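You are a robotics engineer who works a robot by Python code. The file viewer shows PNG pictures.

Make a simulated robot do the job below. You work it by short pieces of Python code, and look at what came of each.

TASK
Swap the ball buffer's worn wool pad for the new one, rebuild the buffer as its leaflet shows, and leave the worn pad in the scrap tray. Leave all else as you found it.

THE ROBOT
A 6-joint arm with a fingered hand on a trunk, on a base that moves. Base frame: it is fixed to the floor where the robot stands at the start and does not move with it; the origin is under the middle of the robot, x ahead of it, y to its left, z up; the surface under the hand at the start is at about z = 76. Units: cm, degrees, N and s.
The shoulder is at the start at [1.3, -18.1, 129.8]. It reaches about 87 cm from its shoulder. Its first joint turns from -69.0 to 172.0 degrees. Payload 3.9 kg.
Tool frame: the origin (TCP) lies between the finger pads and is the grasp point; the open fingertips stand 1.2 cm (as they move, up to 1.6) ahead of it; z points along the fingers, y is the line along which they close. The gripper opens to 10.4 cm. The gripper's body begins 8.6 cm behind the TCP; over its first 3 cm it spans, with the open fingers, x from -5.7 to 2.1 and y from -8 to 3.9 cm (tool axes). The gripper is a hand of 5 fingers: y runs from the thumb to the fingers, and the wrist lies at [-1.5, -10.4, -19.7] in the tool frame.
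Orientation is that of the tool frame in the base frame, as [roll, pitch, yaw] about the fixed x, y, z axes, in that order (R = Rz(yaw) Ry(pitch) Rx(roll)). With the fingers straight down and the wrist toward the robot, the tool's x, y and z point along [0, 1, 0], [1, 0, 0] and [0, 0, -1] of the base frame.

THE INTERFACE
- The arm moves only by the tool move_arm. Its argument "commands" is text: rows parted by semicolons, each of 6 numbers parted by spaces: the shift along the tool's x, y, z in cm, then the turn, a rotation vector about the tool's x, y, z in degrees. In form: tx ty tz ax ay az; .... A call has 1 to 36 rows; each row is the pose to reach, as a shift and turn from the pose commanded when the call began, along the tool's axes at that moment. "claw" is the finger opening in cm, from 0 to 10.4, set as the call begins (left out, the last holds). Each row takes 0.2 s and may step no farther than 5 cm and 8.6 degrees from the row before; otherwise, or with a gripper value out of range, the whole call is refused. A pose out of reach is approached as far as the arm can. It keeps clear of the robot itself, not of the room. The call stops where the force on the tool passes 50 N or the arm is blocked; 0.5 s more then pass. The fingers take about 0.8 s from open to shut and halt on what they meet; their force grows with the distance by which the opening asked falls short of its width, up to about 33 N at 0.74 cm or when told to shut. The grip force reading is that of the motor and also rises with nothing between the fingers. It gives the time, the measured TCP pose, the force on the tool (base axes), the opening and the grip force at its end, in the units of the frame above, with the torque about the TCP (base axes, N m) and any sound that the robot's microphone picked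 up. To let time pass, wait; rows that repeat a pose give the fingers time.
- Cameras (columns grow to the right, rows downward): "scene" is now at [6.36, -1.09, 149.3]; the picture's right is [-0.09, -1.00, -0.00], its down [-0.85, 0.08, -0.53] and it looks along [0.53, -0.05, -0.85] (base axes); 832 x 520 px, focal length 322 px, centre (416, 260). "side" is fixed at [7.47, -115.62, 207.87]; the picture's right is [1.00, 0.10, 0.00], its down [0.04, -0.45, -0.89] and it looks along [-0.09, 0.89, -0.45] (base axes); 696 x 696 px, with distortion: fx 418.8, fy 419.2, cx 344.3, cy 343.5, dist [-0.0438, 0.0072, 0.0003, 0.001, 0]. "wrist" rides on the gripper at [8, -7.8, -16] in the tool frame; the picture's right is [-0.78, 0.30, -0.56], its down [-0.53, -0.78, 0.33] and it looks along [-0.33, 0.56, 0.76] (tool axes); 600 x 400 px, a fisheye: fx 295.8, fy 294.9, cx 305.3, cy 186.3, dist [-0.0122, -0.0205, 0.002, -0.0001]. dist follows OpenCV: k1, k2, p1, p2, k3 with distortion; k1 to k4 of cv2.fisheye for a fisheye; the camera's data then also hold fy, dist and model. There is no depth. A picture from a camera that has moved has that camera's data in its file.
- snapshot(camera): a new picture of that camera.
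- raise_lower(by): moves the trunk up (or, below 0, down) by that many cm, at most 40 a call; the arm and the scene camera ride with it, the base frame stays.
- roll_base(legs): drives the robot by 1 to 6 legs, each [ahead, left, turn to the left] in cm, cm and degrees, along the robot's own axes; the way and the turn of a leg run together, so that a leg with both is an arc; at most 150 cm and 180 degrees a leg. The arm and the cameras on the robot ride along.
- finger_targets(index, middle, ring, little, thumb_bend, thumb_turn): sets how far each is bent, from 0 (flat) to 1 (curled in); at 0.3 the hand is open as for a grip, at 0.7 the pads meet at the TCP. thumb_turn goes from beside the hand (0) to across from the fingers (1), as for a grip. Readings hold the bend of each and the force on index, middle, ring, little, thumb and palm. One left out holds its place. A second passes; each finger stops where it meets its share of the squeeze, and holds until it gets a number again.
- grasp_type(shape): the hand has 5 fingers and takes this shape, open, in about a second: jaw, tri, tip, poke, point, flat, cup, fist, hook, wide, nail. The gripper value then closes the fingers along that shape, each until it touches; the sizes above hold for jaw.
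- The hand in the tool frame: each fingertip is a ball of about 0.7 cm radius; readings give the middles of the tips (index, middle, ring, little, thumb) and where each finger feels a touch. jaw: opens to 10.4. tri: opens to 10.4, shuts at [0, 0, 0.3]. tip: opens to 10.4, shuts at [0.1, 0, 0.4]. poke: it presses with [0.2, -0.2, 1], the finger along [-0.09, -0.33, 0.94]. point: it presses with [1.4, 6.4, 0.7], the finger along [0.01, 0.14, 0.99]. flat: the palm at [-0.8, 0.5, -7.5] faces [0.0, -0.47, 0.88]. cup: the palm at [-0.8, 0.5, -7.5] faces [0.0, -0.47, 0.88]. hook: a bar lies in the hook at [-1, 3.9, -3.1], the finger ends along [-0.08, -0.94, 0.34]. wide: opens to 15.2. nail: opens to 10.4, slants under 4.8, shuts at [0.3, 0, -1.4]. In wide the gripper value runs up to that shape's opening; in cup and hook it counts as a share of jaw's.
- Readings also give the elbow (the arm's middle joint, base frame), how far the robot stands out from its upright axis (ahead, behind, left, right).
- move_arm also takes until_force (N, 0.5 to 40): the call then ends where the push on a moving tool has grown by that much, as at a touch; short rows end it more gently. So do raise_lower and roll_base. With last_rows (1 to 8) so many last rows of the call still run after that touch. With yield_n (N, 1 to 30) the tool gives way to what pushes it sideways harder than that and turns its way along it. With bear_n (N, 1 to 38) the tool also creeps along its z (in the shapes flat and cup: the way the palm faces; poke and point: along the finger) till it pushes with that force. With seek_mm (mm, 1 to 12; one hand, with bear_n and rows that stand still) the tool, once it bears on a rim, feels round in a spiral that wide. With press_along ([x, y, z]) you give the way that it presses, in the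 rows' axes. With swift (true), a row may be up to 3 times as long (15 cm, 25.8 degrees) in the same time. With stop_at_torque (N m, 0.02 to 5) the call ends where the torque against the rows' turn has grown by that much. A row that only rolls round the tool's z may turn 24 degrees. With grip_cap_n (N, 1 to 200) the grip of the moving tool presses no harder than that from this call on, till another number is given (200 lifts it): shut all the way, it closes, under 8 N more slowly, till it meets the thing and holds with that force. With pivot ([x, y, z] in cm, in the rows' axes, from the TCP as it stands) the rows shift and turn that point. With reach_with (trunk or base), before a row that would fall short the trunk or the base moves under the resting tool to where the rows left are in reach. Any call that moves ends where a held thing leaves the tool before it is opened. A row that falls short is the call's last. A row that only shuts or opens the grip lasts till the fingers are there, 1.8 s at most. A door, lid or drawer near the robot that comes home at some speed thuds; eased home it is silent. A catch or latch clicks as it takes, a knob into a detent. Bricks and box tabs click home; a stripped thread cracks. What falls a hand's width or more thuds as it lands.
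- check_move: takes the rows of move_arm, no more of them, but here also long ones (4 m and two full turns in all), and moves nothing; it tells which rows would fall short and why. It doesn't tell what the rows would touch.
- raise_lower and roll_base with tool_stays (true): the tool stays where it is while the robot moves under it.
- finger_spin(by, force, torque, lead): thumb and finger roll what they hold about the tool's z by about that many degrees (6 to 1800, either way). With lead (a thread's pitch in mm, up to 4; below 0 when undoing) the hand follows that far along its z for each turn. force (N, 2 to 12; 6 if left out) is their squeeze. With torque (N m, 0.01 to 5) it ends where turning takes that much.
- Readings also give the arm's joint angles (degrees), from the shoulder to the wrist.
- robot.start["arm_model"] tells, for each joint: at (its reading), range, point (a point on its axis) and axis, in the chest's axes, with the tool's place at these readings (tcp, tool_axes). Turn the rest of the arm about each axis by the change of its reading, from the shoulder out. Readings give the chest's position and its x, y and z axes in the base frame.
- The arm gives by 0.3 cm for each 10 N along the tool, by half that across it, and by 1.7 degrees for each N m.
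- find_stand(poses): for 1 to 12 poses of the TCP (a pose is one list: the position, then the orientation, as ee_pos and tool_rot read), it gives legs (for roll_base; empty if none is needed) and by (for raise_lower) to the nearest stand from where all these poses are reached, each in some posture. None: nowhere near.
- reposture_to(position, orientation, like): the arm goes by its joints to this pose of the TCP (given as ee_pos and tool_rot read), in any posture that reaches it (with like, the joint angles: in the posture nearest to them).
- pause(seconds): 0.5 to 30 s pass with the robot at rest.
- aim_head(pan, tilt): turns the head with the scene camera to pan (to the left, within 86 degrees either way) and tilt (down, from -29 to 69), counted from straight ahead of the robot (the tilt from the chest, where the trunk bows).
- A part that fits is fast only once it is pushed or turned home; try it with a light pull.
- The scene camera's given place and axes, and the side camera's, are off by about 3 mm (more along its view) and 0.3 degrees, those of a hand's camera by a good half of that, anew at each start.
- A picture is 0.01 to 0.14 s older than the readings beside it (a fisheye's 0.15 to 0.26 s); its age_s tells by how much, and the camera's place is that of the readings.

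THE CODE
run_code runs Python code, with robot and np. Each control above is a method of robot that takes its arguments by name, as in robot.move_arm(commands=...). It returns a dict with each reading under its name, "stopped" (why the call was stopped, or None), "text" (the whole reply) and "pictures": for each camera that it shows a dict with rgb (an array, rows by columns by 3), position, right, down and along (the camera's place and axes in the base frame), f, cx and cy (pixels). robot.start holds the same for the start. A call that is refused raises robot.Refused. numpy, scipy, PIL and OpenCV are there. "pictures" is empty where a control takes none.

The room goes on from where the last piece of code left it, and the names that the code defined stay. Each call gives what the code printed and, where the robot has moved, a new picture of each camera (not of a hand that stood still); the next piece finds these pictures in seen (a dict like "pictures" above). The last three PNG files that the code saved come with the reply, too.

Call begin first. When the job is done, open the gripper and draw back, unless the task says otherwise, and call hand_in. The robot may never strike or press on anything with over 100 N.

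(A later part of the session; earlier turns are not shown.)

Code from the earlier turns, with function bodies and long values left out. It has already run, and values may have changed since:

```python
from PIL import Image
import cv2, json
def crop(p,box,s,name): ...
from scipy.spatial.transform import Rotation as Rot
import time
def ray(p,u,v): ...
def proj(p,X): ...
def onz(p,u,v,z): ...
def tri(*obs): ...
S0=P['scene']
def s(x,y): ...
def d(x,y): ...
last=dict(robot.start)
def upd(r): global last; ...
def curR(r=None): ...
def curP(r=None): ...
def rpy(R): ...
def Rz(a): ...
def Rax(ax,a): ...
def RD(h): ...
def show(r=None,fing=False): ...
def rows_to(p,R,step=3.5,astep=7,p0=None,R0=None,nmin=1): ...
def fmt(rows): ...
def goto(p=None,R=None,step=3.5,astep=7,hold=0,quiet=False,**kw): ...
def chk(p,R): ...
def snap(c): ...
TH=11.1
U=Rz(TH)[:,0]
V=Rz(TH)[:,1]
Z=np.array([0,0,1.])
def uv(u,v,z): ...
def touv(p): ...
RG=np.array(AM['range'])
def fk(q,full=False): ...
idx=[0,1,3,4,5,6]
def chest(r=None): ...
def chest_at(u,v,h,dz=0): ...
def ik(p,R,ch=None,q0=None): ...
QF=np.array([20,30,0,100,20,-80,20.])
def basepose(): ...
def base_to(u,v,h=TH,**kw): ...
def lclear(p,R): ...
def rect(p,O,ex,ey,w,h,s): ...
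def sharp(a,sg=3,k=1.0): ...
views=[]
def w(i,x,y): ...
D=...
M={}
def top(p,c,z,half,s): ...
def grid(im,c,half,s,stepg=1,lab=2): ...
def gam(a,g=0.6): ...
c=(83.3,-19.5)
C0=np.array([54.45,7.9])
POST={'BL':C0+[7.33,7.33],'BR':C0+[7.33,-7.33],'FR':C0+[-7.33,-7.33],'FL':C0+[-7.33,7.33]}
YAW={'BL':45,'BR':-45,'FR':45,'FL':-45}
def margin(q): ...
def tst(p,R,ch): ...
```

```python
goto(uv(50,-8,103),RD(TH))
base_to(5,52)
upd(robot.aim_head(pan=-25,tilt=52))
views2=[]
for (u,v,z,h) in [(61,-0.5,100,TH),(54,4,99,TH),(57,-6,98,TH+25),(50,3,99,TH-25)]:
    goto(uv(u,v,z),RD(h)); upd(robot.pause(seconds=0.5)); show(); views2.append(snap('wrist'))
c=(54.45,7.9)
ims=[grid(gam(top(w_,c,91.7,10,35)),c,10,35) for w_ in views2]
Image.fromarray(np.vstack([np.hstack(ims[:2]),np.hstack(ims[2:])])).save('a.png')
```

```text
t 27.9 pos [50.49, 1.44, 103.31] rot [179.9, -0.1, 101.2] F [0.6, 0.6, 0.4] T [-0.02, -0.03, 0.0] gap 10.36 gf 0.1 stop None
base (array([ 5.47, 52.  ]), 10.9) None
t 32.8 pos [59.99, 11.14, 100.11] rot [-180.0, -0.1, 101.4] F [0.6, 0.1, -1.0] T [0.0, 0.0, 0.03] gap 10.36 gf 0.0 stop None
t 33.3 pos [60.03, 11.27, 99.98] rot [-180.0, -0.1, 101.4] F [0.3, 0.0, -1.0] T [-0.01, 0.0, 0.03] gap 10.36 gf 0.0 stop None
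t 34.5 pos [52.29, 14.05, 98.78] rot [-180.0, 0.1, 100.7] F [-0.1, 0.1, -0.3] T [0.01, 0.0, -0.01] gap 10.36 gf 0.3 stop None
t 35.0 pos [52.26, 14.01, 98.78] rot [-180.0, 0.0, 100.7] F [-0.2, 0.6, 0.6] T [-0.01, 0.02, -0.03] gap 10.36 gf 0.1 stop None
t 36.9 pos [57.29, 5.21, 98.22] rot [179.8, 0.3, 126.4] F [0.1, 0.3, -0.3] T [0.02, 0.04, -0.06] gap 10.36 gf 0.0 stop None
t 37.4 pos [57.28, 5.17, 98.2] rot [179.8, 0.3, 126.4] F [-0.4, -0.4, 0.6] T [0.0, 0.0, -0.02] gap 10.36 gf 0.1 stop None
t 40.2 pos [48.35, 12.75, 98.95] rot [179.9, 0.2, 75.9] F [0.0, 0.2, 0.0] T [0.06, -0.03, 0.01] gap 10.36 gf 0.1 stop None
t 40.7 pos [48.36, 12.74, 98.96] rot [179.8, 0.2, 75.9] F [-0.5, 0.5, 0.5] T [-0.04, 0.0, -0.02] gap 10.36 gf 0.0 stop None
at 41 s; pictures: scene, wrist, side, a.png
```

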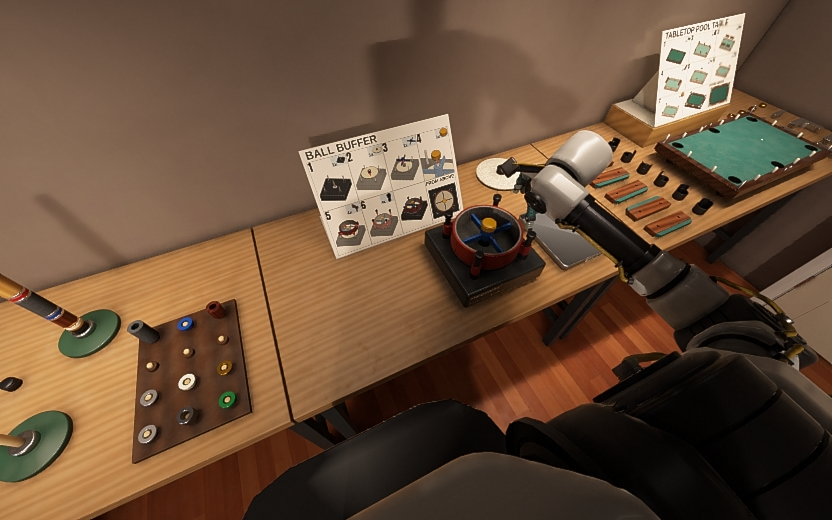

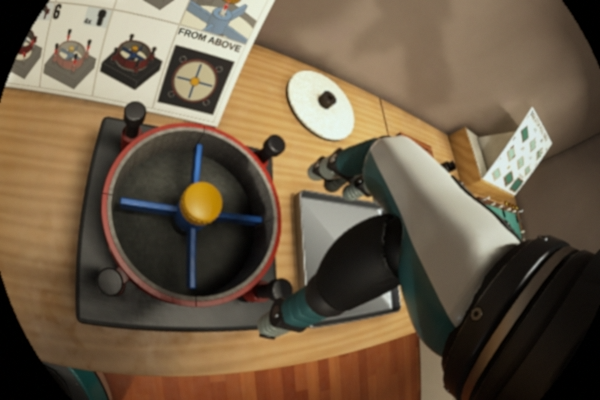

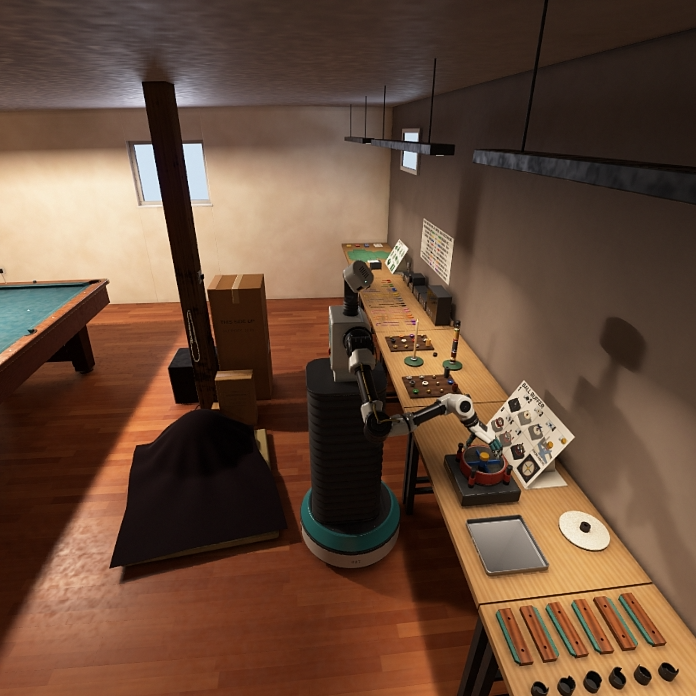

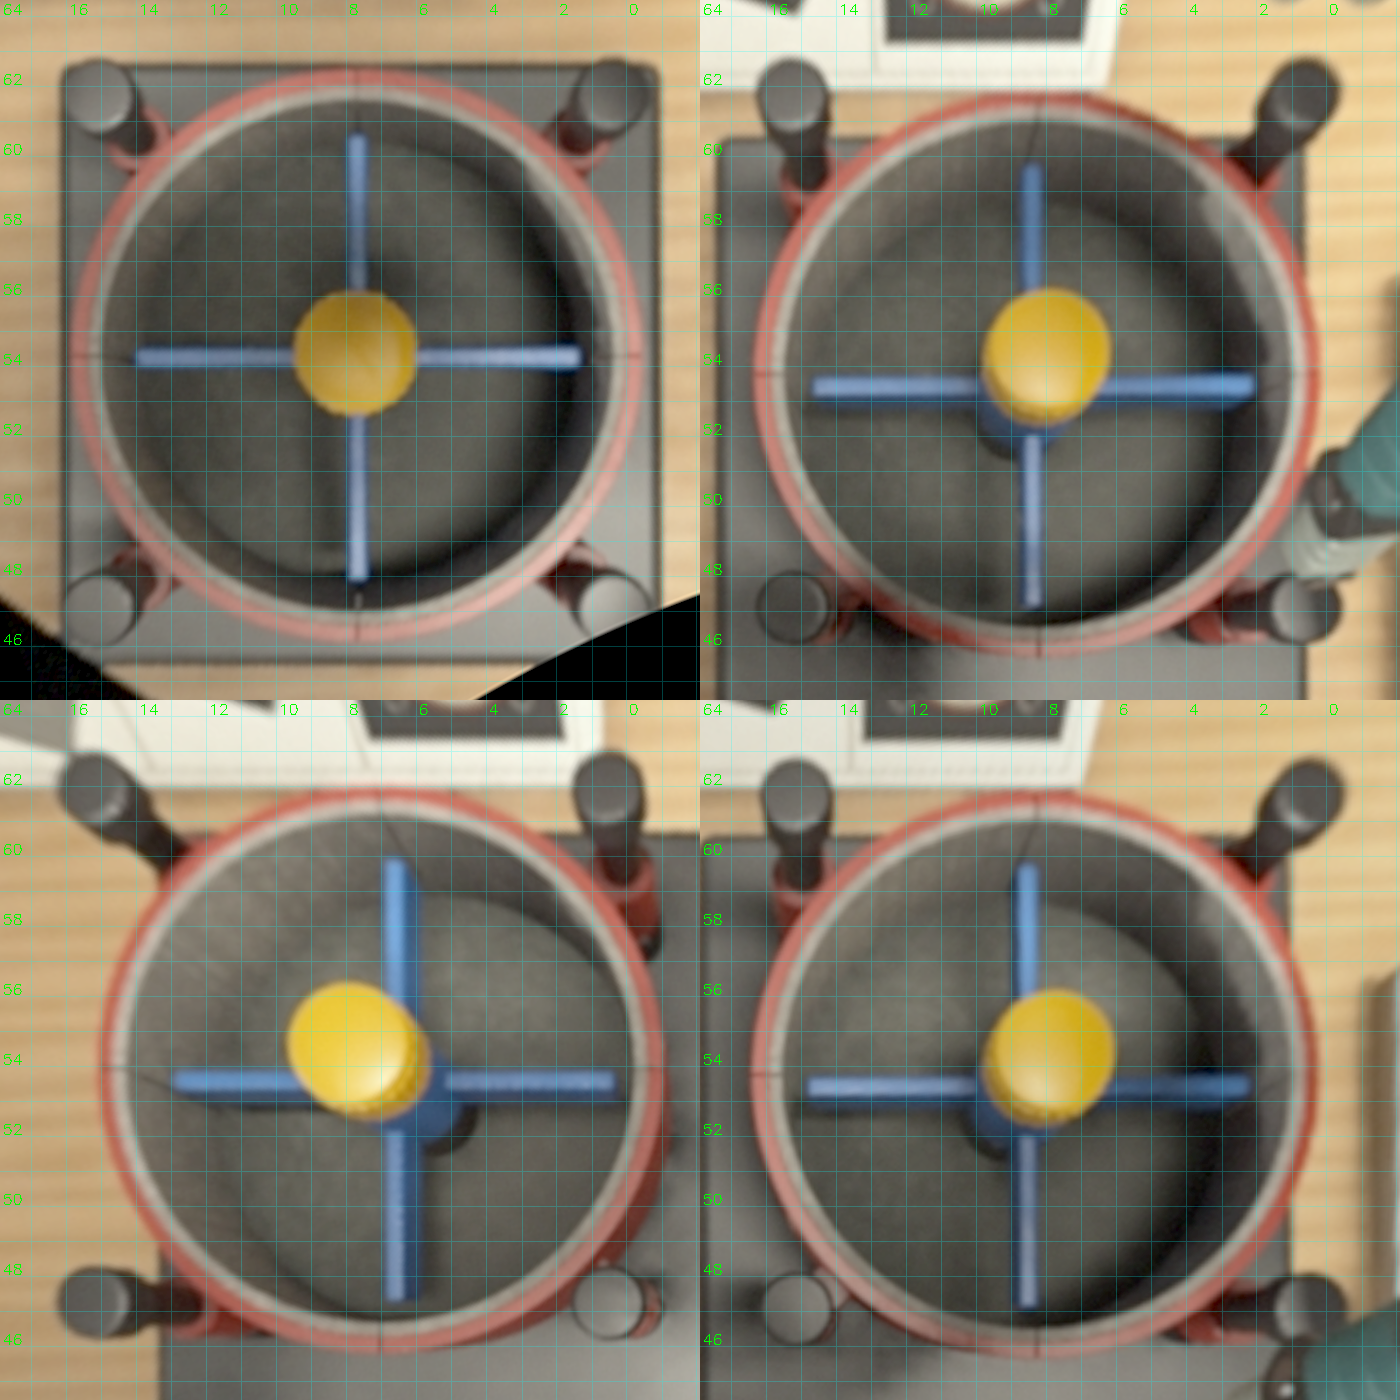

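```python
CP,CR=curP(),curR()
def sync():
    global CP,CR
    CP,CR=curP(),curR()
def resid():
    return touv(curP()-CP),np.degrees(Rot.from_matrix(curR()@CR.T).as_rotvec())
def show(r=None,fing=False):
    r=r or last; a,b=resid()
    print('t',r['t'],'uvz',touv(curP(r)),'yaw %.1f'%(r['tool_rot'][2]-90-TH),'res',a,b.round(1),'F',touv(np.array(r['ft_force'])).round(1),'T',r['ft_torque'],'gap',r['finger_gap'],'gf',r['finger_force'],('STOP '+str(r['stopped'])) if r['stopped'] else '')
    known=('t:','ee_pos','tool_rot','ft_','finger_gap','finger_force','shape','bend','finger forces','fingertips','joint angles','elbow','trunk travel','robot x','stands out','chest','head pan','joints allow')
    for l in r['text'].split('\n'):
        if (fing and l.startswith(('finger forces','fingertips'))) or not l.startswith(known): print('   ',l)
def goto(p=None,R=None,step=3.5,astep=7,hold=0,quiet=False,fing=False,**kw):
    global CP,CR
    p=CP.copy() if p is None else np.array(p,float); R=CR.copy() if R is None else R
    for k in range(5):
        rows=rows_to(p,R,step,astep,CP,CR)
        done=len(rows)+hold<=36
        rows=rows+[rows[-1]]*hold if done else rows[:34]
        r=upd(robot.move_arm(commands=fmt(rows),**kw))
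        CP,CR=CP+CR@rows[-1][:3],CR@Rot.from_rotvec(np.radians(rows[-1][3:])).as_matrix()
        if r['stopped'] or 'bear_n' in kw or 'yield_n' in kw:
            if not quiet: show(r,fing)
            sync(); return r
        if done: break
    if not quiet or np.linalg.norm(resid()[0])>.6: show(r,fing)
    return r
def grip(c,n=2,**kw): return goto(claw=c,hold=n,fing=True,**kw)
def rel(du=0,dv=0,dz=0,**kw): return goto(CP+uv(du,dv,dz),**kw)
goto(uv(50,15,102),RD(TH))
goto(uv(50,30,100),RD(TH))
r=upd(robot.grasp_type(shape='tri'));show(fing=True)
for c_ in(4,2.2,1): grip(c_)
grip(2.2)
goto(uv(50,30,82))
goto(uv(50,30,75),step=.3,until_force=2.5,fing=True)
upd(robot.pause(seconds=.5));show(fing=True)
```

```text
t 42.0 uvz [ 49.88  15.08 102.26] yaw -0.2 res [-0.12  0.08  0.26] [ 0.1  0.3 -0.2] F [-0.2  0.4  0.2] T [-0.03, -0.01, -0.01] gap 10.36 gf 0.0 
t 43.7 uvz [ 49.85  29.81 100.45] yaw 0.1 res [-0.15 -0.19  0.45] [0.3 0.4 0.1] F [ 0.  -0.3  0. ] T [0.0, 0.02, -0.02] gap 10.36 gf 0.1 
t 44.6 uvz [ 49.83  30.02 100.46] yaw 0.1 res [-0.17  0.02  0.46] [0.3 0.5 0.1] F [ 0.1 -1.2 -0.3] T [-0.02, 0.03, -0.02] gap 10.2 gf 0.1 
    finger forces: [0.0, 0.0, 0.1, 0.0, 0.1, 0.0]
    fingertips: [[0.81, 5.7, 0.25], [-0.89, 5.91, 0.41], [-2.5, -0.69, -5.18], [-3.71, -0.89, -5.68], [0.08, -5.89, 0.22]]
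t 46.3 uvz [ 49.84  30.03 100.46] yaw 0.3 res [-0.16  0.03  0.46] [0.3 0.4 0.3] F [ 0.1  0.2 -0.3] T [0.0, 0.04, -0.02] gap 3.97 gf 0.0 
    mean force: [-0.03, 0.02, 0.0]
    finger forces: [0.1, 0.0, 0.1, 0.0, 0.0, 0.0]
    fingertips: [[0.87, 2.68, 0.35], [-0.98, 2.68, 0.38], [-2.45, -0.67, -5.51], [-3.57, -0.87, -6.18], [-0.01, -2.75, 0.32]]
t 47.9 uvz [ 49.84  30.03 100.46] yaw 0.3 res [-0.16  0.03  0.46] [0.3 0.4 0.3] F [ 0.3  0.5 -0.3] T [0.0, 0.01, 0.01] gap 2.17 gf 0.0 
    mean force: [-0.08, -0.04, 0.0]
    finger forces: [0.0, 0.0, 0.0, 0.0, 0.1, 0.0]
    fingertips: [[0.92, 1.78, 0.39], [-0.84, 1.83, 0.31], [-2.45, -0.67, -5.51], [-3.57, -0.87, -6.18], [0.01, -1.87, 0.29]]
t 49.4 uvz [ 49.84  30.03 100.46] yaw 0.3 res [-0.16  0.03  0.46] [0.3 0.4 0.3] F [-1.   0.3 -0.3] T [-0.04, 0.01, 0.01] gap 0.9 gf 0.0 
    mean force: [-0.14, -0.1, 0.28]
    finger forces: [0.0, 0.0, 0.0, 0.0, 0.1, 0.0]
    fingertips: [[0.93, 1.2, 0.39], [-0.89, 1.2, 0.37], [-2.53, -0.72, -5.72], [-3.63, -0.84, -6.27], [0.03, -1.26, 0.3]]
t 50.6 uvz [ 49.84  30.03 100.46] yaw 0.3 res [-0.16  0.03  0.46] [0.3 0.4 0.3] F [ 0.1 -0.6 -0.1] T [-0.02, -0.02, 0.0] gap 2.13 gf 0.0 
    mean force: [0.01, -0.15, 0.01]
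    finger forces: [0.1, 0.1, 0.0, 0.0, 0.0, 0.0]
    fingertips: [[0.84, 1.78, 0.42], [-0.9, 1.81, 0.39], [-2.5, -0.72, -5.45], [-3.59, -0.88, -6.21], [0.02, -1.89, 0.3]]
t 52.1 uvz [49.89 30.07 87.63] yaw 0.3 res [-0.11  0.07  5.63] [0.4 0.3 0.3] F [ 0.3 -0.1 -0.1] T [0.01, -0.03, -0.04] gap 2.13 gf 0.1 
    out of reach, approached as far as the arm can: row 5 (row 5: the arm would meet the robot's body; short by 2.3 cm and 0.0 degrees)
t 52.7 uvz [49.87 30.1  87.58] yaw 0.3 res [-0.13  0.1  12.58] [0.3 0.4 0.3] F [-0.4 -0.1  0.3] T [0.0, 0.02, 0.0] gap 2.13 gf 0.1 
    finger forces: [0.0, 0.0, 0.0, 0.1, 0.0, 0.2]
    fingertips: [[0.84, 1.78, 0.42], [-0.9, 1.81, 0.39], [-2.5, -0.72, -5.45], [-3.58, -0.81, -6.07], [0.02, -1.89, 0.3]]
    out of reach, approached as far as the arm can: row 2 (row 2: the arm would meet the robot's body; short by 0.4 cm and 0.0 degrees)
t 53.2 uvz [49.88 30.11 87.6 ] yaw 0.3 res [-0.12  0.11 12.6 ] [0.4 0.3 0.3] F [0.3 0.6 0.5] T [0.0, -0.01, 0.02] gap 2.13 gf 0.1 
    mean force: [-0.33, -0.23, 0.3]
    finger forces: [0.0, 0.0, 0.0, 0.0, 0.0, 0.0]
    fingertips: [[0.84, 1.78, 0.42], [-0.9, 1.81, 0.39], [-2.5, -0.72, -5.45], [-3.58, -0.81, -6.07], [0.02, -1.89, 0.3]]
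at 53 s; pictures: scene, wrist, side
```

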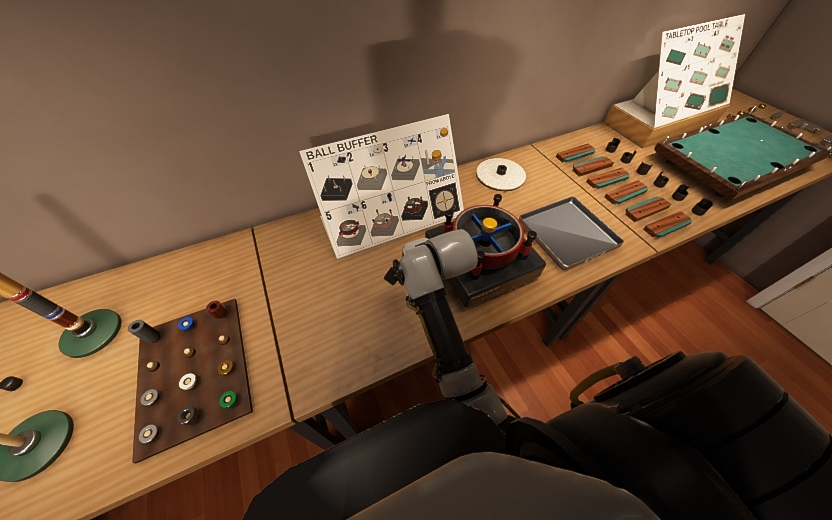

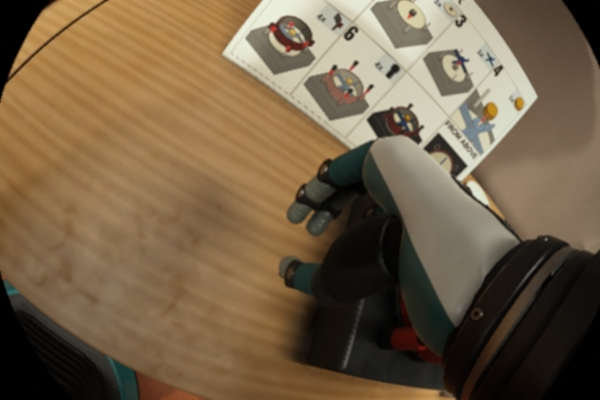

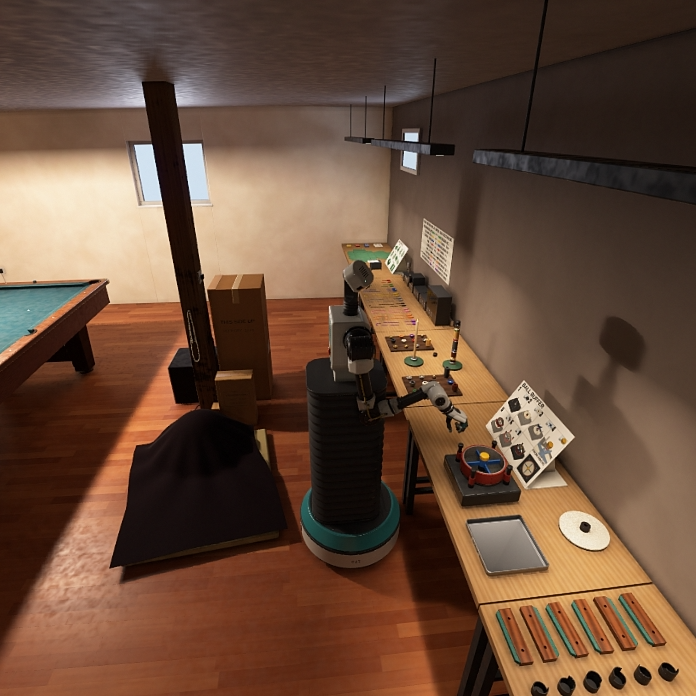

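```python
print(last['text'])
sync()
def chk(*wps):
    rows=[]
    for p,R in wps:
        rows.append(np.r_[CR.T@(p-CP),np.degrees(Rot.from_matrix(CR.T@R).as_rotvec())])
    return robot.check_move(commands=fmt(rows))
r=chk((uv(60,30,90),RD(TH)),(uv(60,30,77),RD(TH)));print(r)
r=chk((uv(50,30,90),RD(TH+45)),(uv(50,30,77),RD(TH+45)));print(r)
```

```text
t: 53.2
ee_pos: [43.15, 39.15, 87.6]
tool_rot: [-179.8, -0.4, 101.4]
ft_force: [0.2, 0.7, 0.5]
mean force: [-0.33, -0.23, 0.3]
ft_torque: [0.0, -0.01, 0.02]
finger_gap: 2.13
finger_force: 0.1
shape: tri
bend: [0.61, 0.62, 0.95, 0.96, 0.62, 1.0]
finger forces: [0.0, 0.0, 0.0, 0.0, 0.0, 0.0]
fingertips: [[0.84, 1.78, 0.42], [-0.9, 1.81, 0.39], [-2.5, -0.72, -5.45], [-3.58, -0.81, -6.07], [0.02, -1.89, 0.3]]
joint angles: [3.6, -3.3, 0.0, 113.1, -2.3, -79.4, -1.6]
elbow: [3.83, 37.11, 97.44]
trunk travel left (down, up): [-40.0, 5.7]
robot x, y, heading: [-4.64, 52.07, 10.9]
stands out: [50.5, 31.1, 28.4, 29.0]
chest position: [-7.6, 51.24, 129.64]
chest axes: [[0.9821, 0.1882, -0.0101], [-0.1882, 0.9821, 0.0019], [0.0102, 0.0, 0.9999]]
head pan, tilt: [-25.0, 51.9]
{'stopped': None, 'text': 'every row is in reach\nfingertips at the last pose, as now bent (base frame): [[54.7, 42.2, 76.4], [55.0, 40.4, 76.4], [52.9, 38.4, 82.3], [53.0, 37.3, 82.9], [51.2, 40.6, 76.5]]', 'every row is in reach': '', 'fingertips at the last pose, as now bent (base frame)': [[54.7, 42.2, 76.4], [55.0, 40.4, 76.4], [52.9, 38.4, 82.3], [53.0, 37.3, 82.9], [51.2, 40.6, 76.5]], 'pictures': {}}
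{'stopped': None, 'text': 'every row is in reach\nfingertips at the last pose, as now bent (base frame): [[43.5, 41.1, 76.4], [45.0, 40.1, 76.4], [45.0, 37.1, 82.3], [45.8, 36.4, 82.9], [42.2, 37.5, 76.5]]', 'every row is in reach': '', 'fingertips at the last pose, as now bent (base frame)': [[43.5, 41.1, 76.4], [45.0, 40.1, 76.4], [45.0, 37.1, 82.3], [45.8, 36.4, 82.9], [42.2, 37.5, 76.5]], 'pictures': {}}
at 53 s; pictures: scene, wrist, side
```

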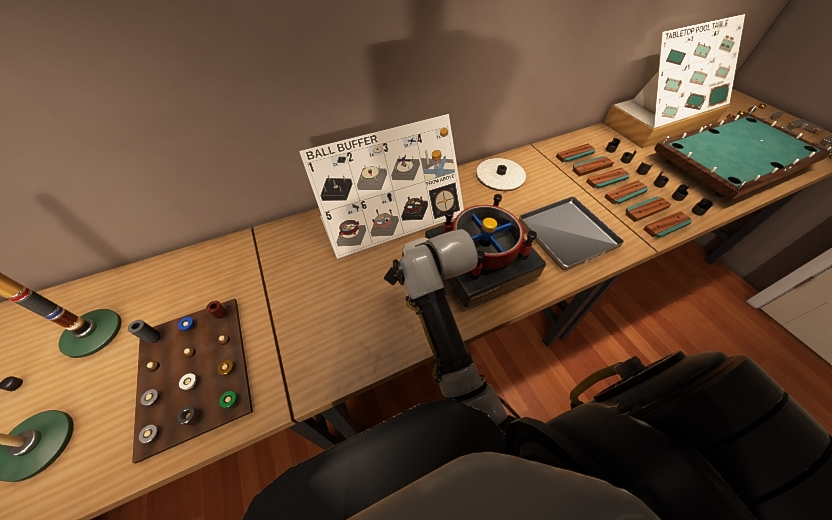

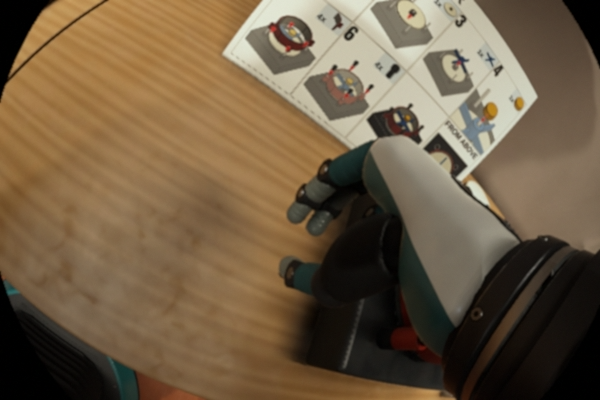

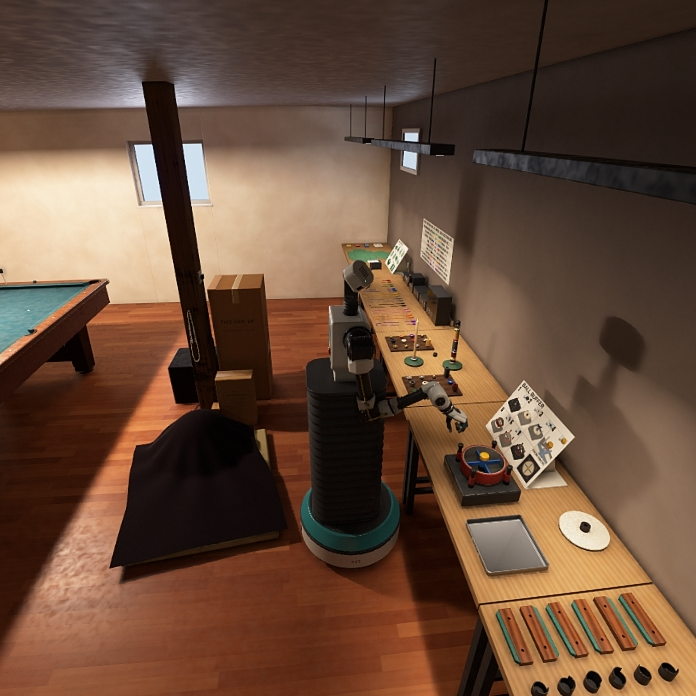

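```python
def ok(u,v,h,zs=(98,78)):
    r=chk(*[(uv(u,v,z),RD(TH+h)) for z in zs]); return r['text'].startswith('every row')
t0=time.time()
for h in(0,30,50):
    print('yaw',h,' v=',list(range(58,22,-5)))
    for u in(66,60,54,48,42):
        print(u,*['  O' if ok(u,v,h) else '  .' for v in range(58,22,-5)])
for k in POST: print(k,[ok(*POST[k],h,(100,85)) for h in(-45,0,45)])
print(time.time()-t0)
```

```text
yaw 0  v= [58, 53, 48, 43, 38, 33, 28, 23]
66   .   .   .   .   .   O   O   O
60   .   .   .   .   .   O   O   O
54   .   .   .   .   .   .   O   O
48   .   .   .   .   .   .   O   O
42   .   .   .   .   .   .   .   O
yaw 30  v= [58, 53, 48, 43, 38, 33, 28, 23]
66   .   .   .   .   O   O   O   O
60   .   .   .   .   O   O   O   O
54   .   .   .   .   .   O   O   O
48   .   .   .   .   .   O   O   O
42   .   .   .   .   .   .   O   O
yaw 50  v= [58, 53, 48, 43, 38, 33, 28, 23]
66   .   .   .   O   O   O   O   .
60   .   .   .   .   O   O   O   O
54   .   .   .   .   O   O   O   O
48   .   .   .   .   O   O   O   O
42   .   .   .   .   .   O   O   O
BL [True, True, True]
BR [True, True, False]
FR [True, False, True]
FL [True, True, True]
24.3911874294281
at 53 s; pictures: scene, wrist, side
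```

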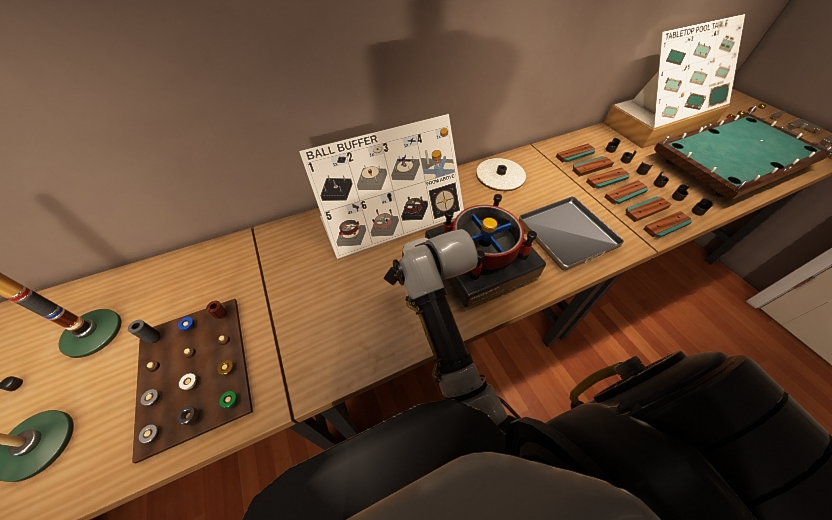

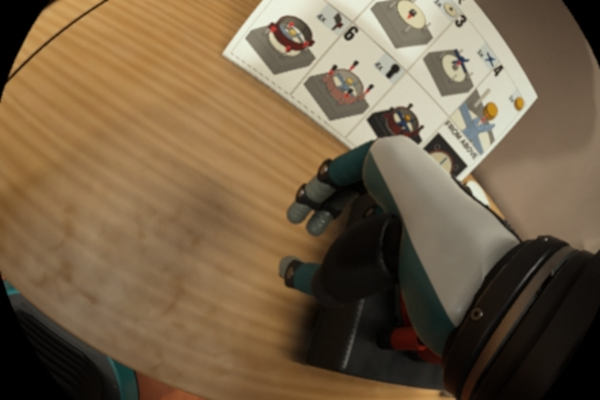

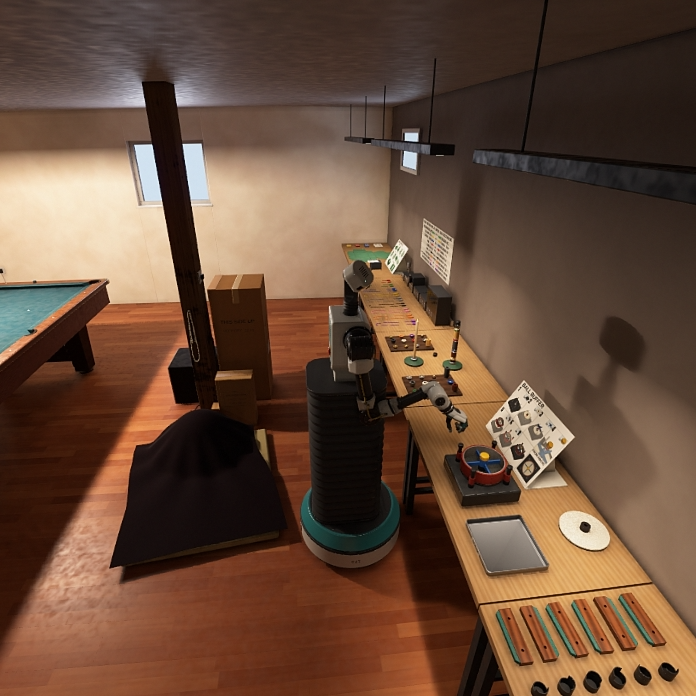

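```python
_g=goto
def goto(*a,**kw):
    r=_g(*a,**kw)
    if 'out of reach' in r['text']:
        print('!!! SHORT');show(r);sync(); raise RuntimeError('short')
    return r
def slide(v,u=5,h=TH):
    x,y,h0=last['robot x, y, heading']
    dd=Rz(h0).T@(uv(u,v,0)-np.array([x,y,0]))
    dh=h-h0 if abs(h-h0)>1 else 0
    r=upd(robot.roll_base(legs=[[float(dd[0]),float(dd[1]),float(dh)]])); sync()
    print('base',basepose(),r['stopped'])
    if r['stopped']: print(r['text']); raise RuntimeError('base stopped')
    return r
goto(uv(50,30,100),RD(TH))
slide(66)
goto(uv(50,36,98),RD(TH))
goto(uv(50,36,81))
goto(uv(50,36,75),step=.3,until_force=2.5,fing=True)
upd(robot.pause(seconds=.5));show(fing=True)
```

```text
t 54.5 uvz [50.32 30.51 99.75] yaw -0.3 res [ 0.32  0.51 -0.25] [-0.3  0.3 -0.3] F [-0.4  0.2  0. ] T [0.0, -0.02, 0.01] gap 2.13 gf 0.0 
base (array([ 4.59, 66.  ]), 10.7) None
t 57.4 uvz [49.99 35.84 97.69] yaw 0.1 res [-0.01 -0.16 -0.31] [0.2 0.2 0.1] F [-0.5  0.5  0.8] T [0.02, 0.0, -0.01] gap 2.13 gf 0.1 
t 59.1 uvz [49.47 35.98 80.61] yaw 0.1 res [-0.53 -0.02 -0.39] [-0.1  0.1  0.1] F [ 0.2 -0.1 -0.4] T [0.02, 0.04, 0.01] gap 2.13 gf 0.0 
t 62.6 uvz [49.83 35.95 77.27] yaw 0.1 res [-0.17 -0.05  2.27] [-0.1  0.2  0.1] F [ 0.2 -0.2  1.5] T [-0.01, 0.01, 0.01] gap 2.16 gf 0.0 STOP stopped in row 15: the force on the tool changed by as much as was asked; the commanded pose now lies on the row's line, as far along as the tool got
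    finger forces: [0.4, 0.0, 0.0, 0.0, 0.7, 0.1]
    fingertips: [[0.84, 1.78, 0.42], [-0.9, 1.81, 0.39], [-2.5, -0.72, -5.45], [-3.58, -0.81, -6.07], [0.02, -1.89, 0.3]]
    touch: [[1.05, 1.91, 1.18], -, -, -, [0.25, -2.2, 1.19]]
    stopped in row 15: the force on the tool changed by as much as was asked; the commanded pose now lies on the row's line, as far along as the tool got
t 63.1 uvz [49.84 35.96 77.27] yaw 0.1 res [0.   0.01 0.  ] [ 0.1 -0.1  0. ] F [-0.5 -0.2  1. ] T [-0.03, 0.0, -0.01] gap 2.19 gf 0.0 
    mean force: [-0.28, -0.22, 0.91]
    finger forces: [0.6, 0.0, 0.0, 0.0, 0.8, 0.0]
    fingertips: [[0.84, 1.78, 0.42], [-0.9, 1.81, 0.39], [-2.5, -0.72, -5.45], [-3.58, -0.81, -6.07], [0.02, -1.89, 0.3]]
    touch: [[1.0, 1.96, 1.14], -, -, -, [0.32, -2.29, 1.21]]
at 63 s; pictures: scene, wrist, side
```

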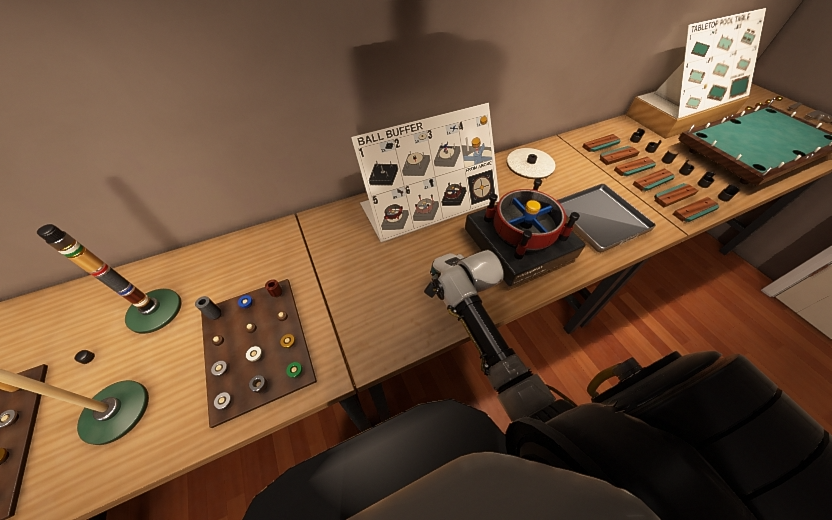

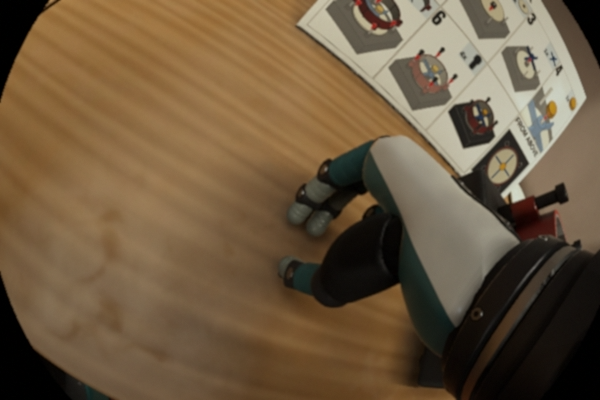

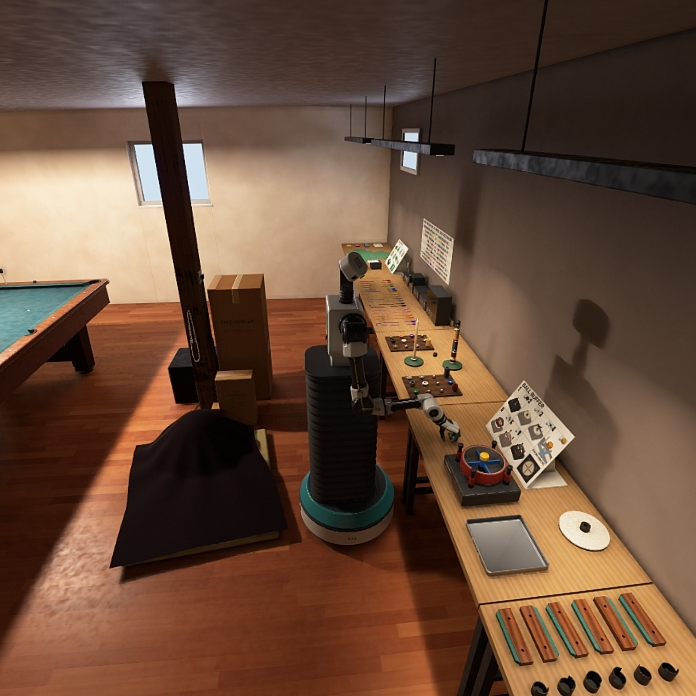

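```python
ZT=76.1
def fine(p,R=None,tol=.06,atol=.25,n=5,quiet=False,**kw):
    """closed loop on the measured pose"""
    p=np.array(p,float); R=CR.copy() if R is None else R
    if np.linalg.norm(p-curP())>.7 or np.linalg.norm(Rot.from_matrix(R@curR().T).as_rotvec())>.02:
        goto(p,R,quiet=True,hold=1,**kw)
        if last['stopped']: show(); return last
    for i in range(n):
        e=p-curP(); er=Rot.from_matrix(R@curR().T).as_rotvec()
        if np.linalg.norm(e)<tol and np.degrees(np.linalg.norm(er))<atol: break
        goto(CP+e,Rot.from_rotvec(er).as_matrix()@CR,hold=1,quiet=True)
    if not quiet: print('fine',i,'err',touv(curP()-p),np.degrees(Rot.from_matrix(curR()@R.T).as_rotvec()).round(2),'at',touv(curP()))
    return last
def wshot():
    upd(robot.pause(seconds=.5)); return snap('wrist')
def side(p,c,dirh,half,z0,z1,s):
    # vertical plane through c (u,v), horizontal axis along dirh (deg in bench axes)
    ex=Rz(TH+dirh)[:,0]
    im=gam(rect(p,uv(c[0],c[1],z1)-ex*half,ex,-Z,2*half,z1-z0,s));ov=im.copy()
    for z in np.arange(np.ceil(z0),z1):
        y=int(round((z1-z)*s));cv2.line(ov,(0,y),(im.shape[1],y),(0,255,255),1)
        for a in(im,ov):cv2.putText(a,'%g'%z,(2,y-2),0,.5,(0,255,0),1)
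    for k in np.arange(-np.floor(half),half):
        x=int(round((k+half)*s));cv2.line(ov,(x,0),(x,im.shape[0]),(0,255,255) if k else (255,0,255),1)
    return cv2.addWeighted(im,.7,ov,.3,0)
def facing(p,c):
    dd=np.array(c[:2])-touv(np.array(p['position']))[:2]; return np.degrees(np.arctan2(dd[1],dd[0]))-90
goto(uv(55,33,84))
R=Rax(U,-20)@RD(TH-65)
print(chk((uv(55,27,83),R))['text'])
goto(uv(55,27,83),R)
w_=wshot();WS=w_
Image.fromarray(np.hstack([side(w_,POST[k],facing(w_,POST[k]),4,80,94,70) for k in('BL','FL')])).save('a.png')
crop(gam(w_['rgb']),(50,0,400,300),4,'b.png')
```

```text
t 64.7 uvz [55.03 32.64 83.94] yaw 0.1 res [ 0.03 -0.36 -0.06] [0. 0. 0.] F [ 0.5 -0.3  0.1] T [-0.01, -0.01, -0.01] gap 2.2 gf 0.1 
every row is in reach
fingertips at the last pose, as now bent (base frame): [[50.6, 35.9, 82.9], [49.2, 34.9, 83.2], [46.0, 37.9, 88.2], [45.0, 37.5, 88.9], [47.7, 38.2, 82.0]]
t 67.2 uvz [55.23 26.92 82.91] yaw -66.0 res [ 0.23 -0.08 -0.09] [ 0.4 -0.3  0.3] F [-0.4  0.6 -0.3] T [-0.01, 0.04, 0.01] gap 2.21 gf 0.1
at 68 s; pictures: scene, wrist, side, a.png, b.png
```

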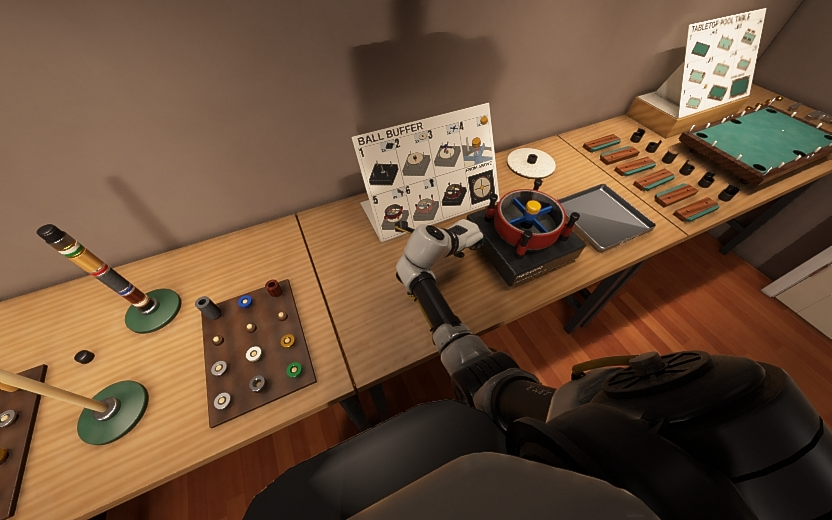

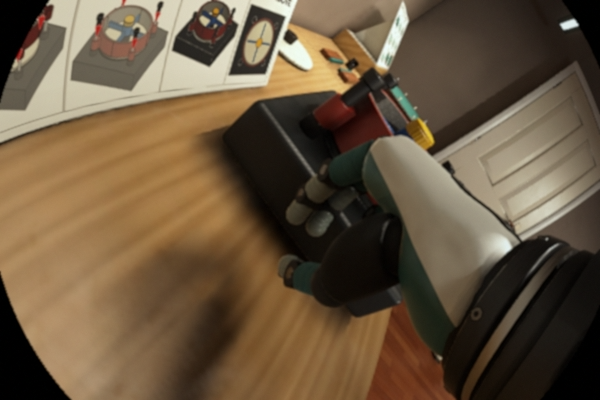

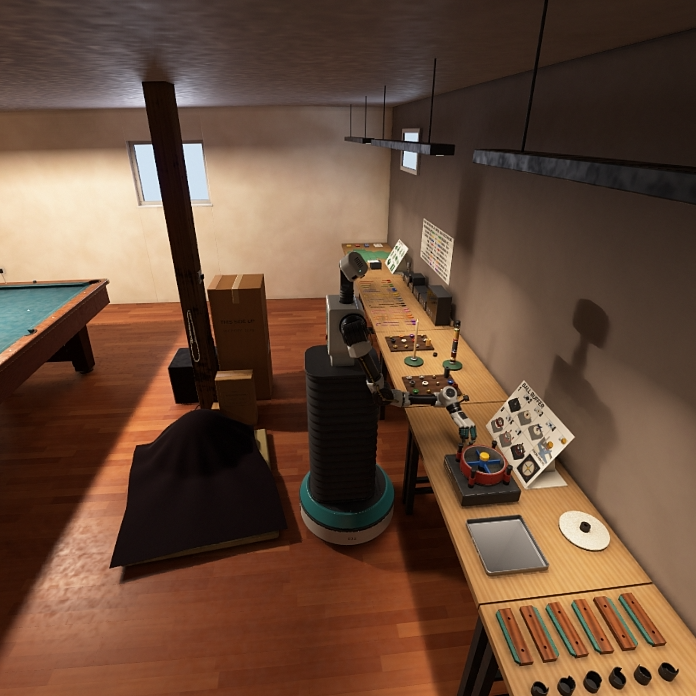

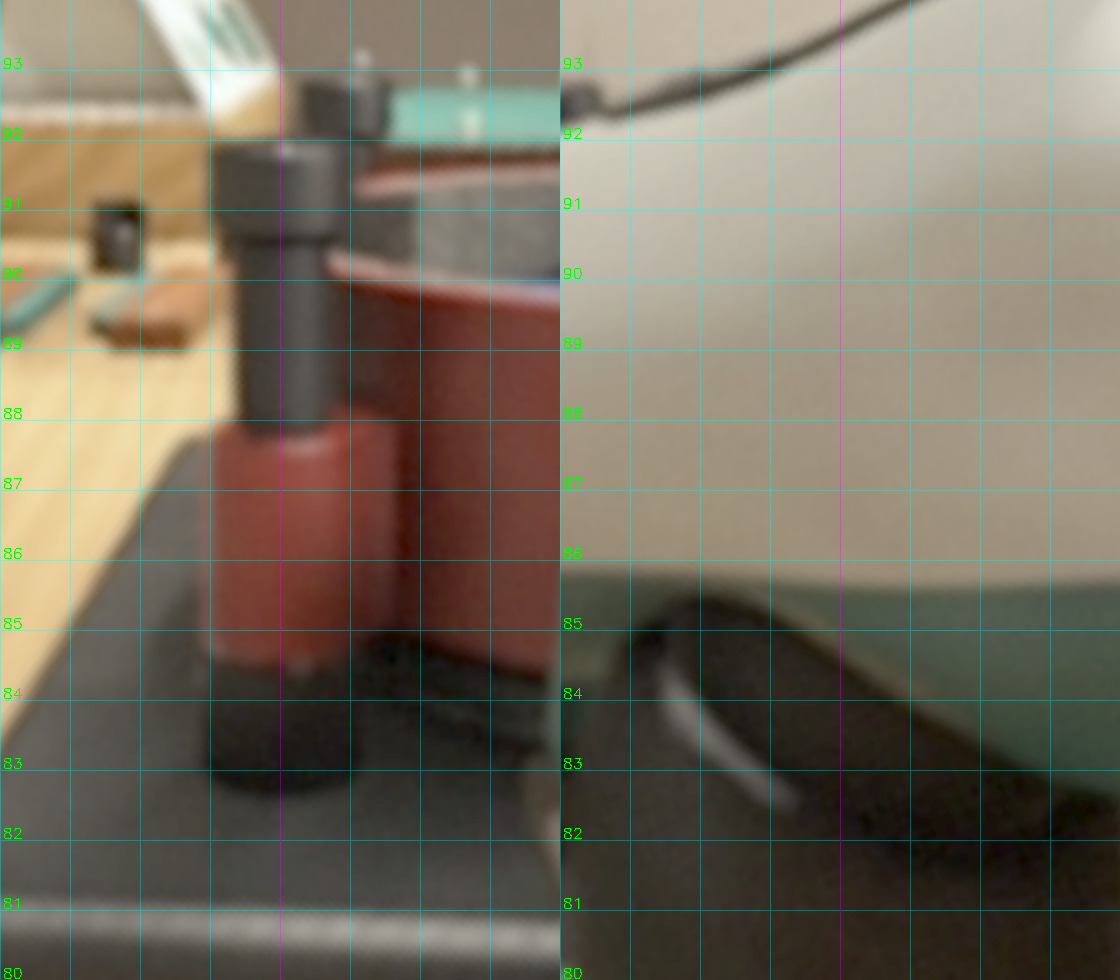

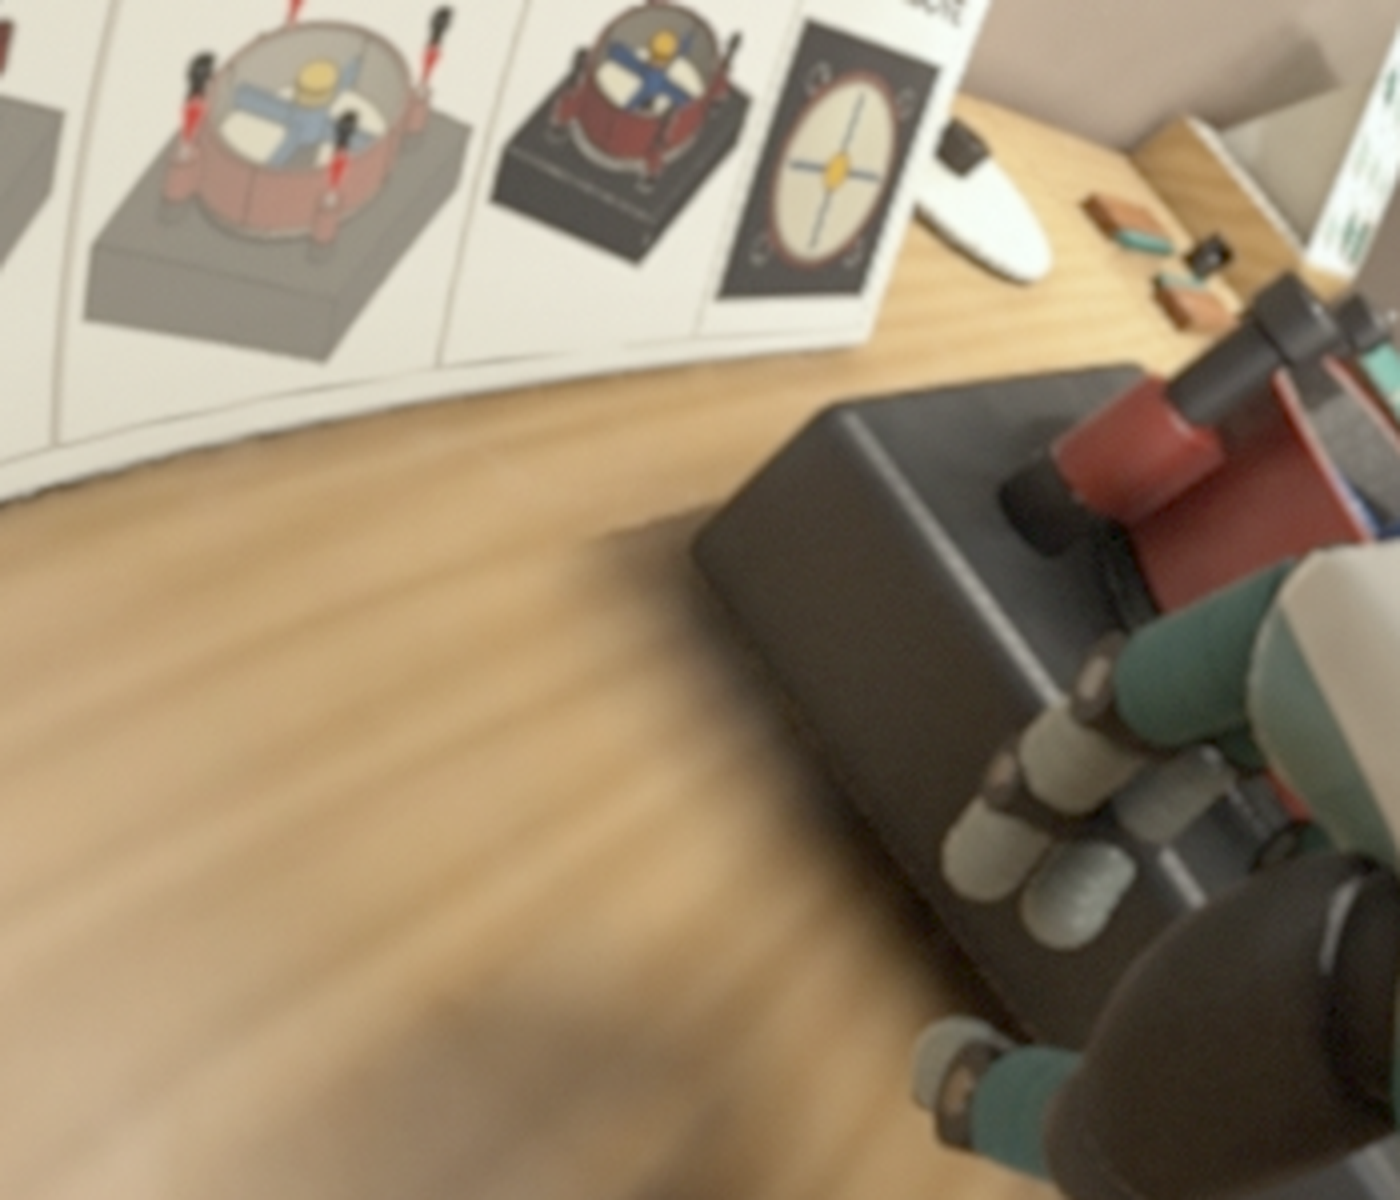

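```python
goto(uv(55,33,90),RD(TH-30),quiet=True)
goto(uv(54,30,99),RD(TH),quiet=True)
slide(46)
C0=np.array([54.43,7.88]);POST={'BL':C0+[7.31,7.31],'BR':C0+[7.31,-7.31],'FR':C0+[-7.31,-7.31],'FL':C0+[-7.31,7.31]}
for k in POST: print(k,[ok(*POST[k],h,(98,90)) for h in(0,)],ok(*POST[k],YAW[k],(98,86)))
def at(c,z,h,off=(0,0)):
    R=RD(TH+h); return uv(c[0],c[1],z)-R@np.array([off[0],off[1],0]),R
def mark(p,pts,box,s,g=.6,col=(0,255,0)):
    im=np.array(Image.fromarray(gam(p['rgb'],g)).crop(box).resize((int((box[2]-box[0])*s),int((box[3]-box[1])*s)),Image.BICUBIC))
    for P_ in pts:
        q=proj(p,P_); q=(q+.5-np.array(box[:2]))*s-.5
        if len(q)==1: cv2.circle(im,tuple(map(int,q[0].round())),2,col,-1)
        else:
            for a in q: cv2.circle(im,tuple(map(int,a.round())),1,col,-1)
    return im
def circ(c,z,r,n=24): return np.array([uv(c[0]+r*np.cos(a),c[1]+r*np.sin(a),z) for a in np.arange(n)*2*np.pi/n])
def tips(): return curP()+np.array(last['fingertips'])@curR().T
goto(*at(POST['FL'],97,0,(0,.1)),claw=3.8)
fine(*at(POST['FL'],94,0,(0,.1)))
w_=wshot()
Image.fromarray(mark(w_,[circ(POST['FL'],91.85,1)]+[t for t in tips()],(220,160,380,330),6)).save('a.png')
```

```text
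base (array([ 5.18, 46.32]), 10.9) None
BL [True] True
BR [True] True
FR [False] True
FL [True] True
t 74.6 uvz [46.68 15.06 96.83] yaw 0.2 res [-0.34 -0.13 -0.17] [ 0.3 -0.1  0.2] F [-1.  -0.5 -0.6] T [0.01, -0.02, -0.01] gap 3.65 gf 0.0 
fine 3 err [0.02 0.02 0.  ] [-0.02  0.1   0.1 ] at [47.04 15.21 94.  ]
at 77 s; pictures: scene, wrist, side, a.png
```

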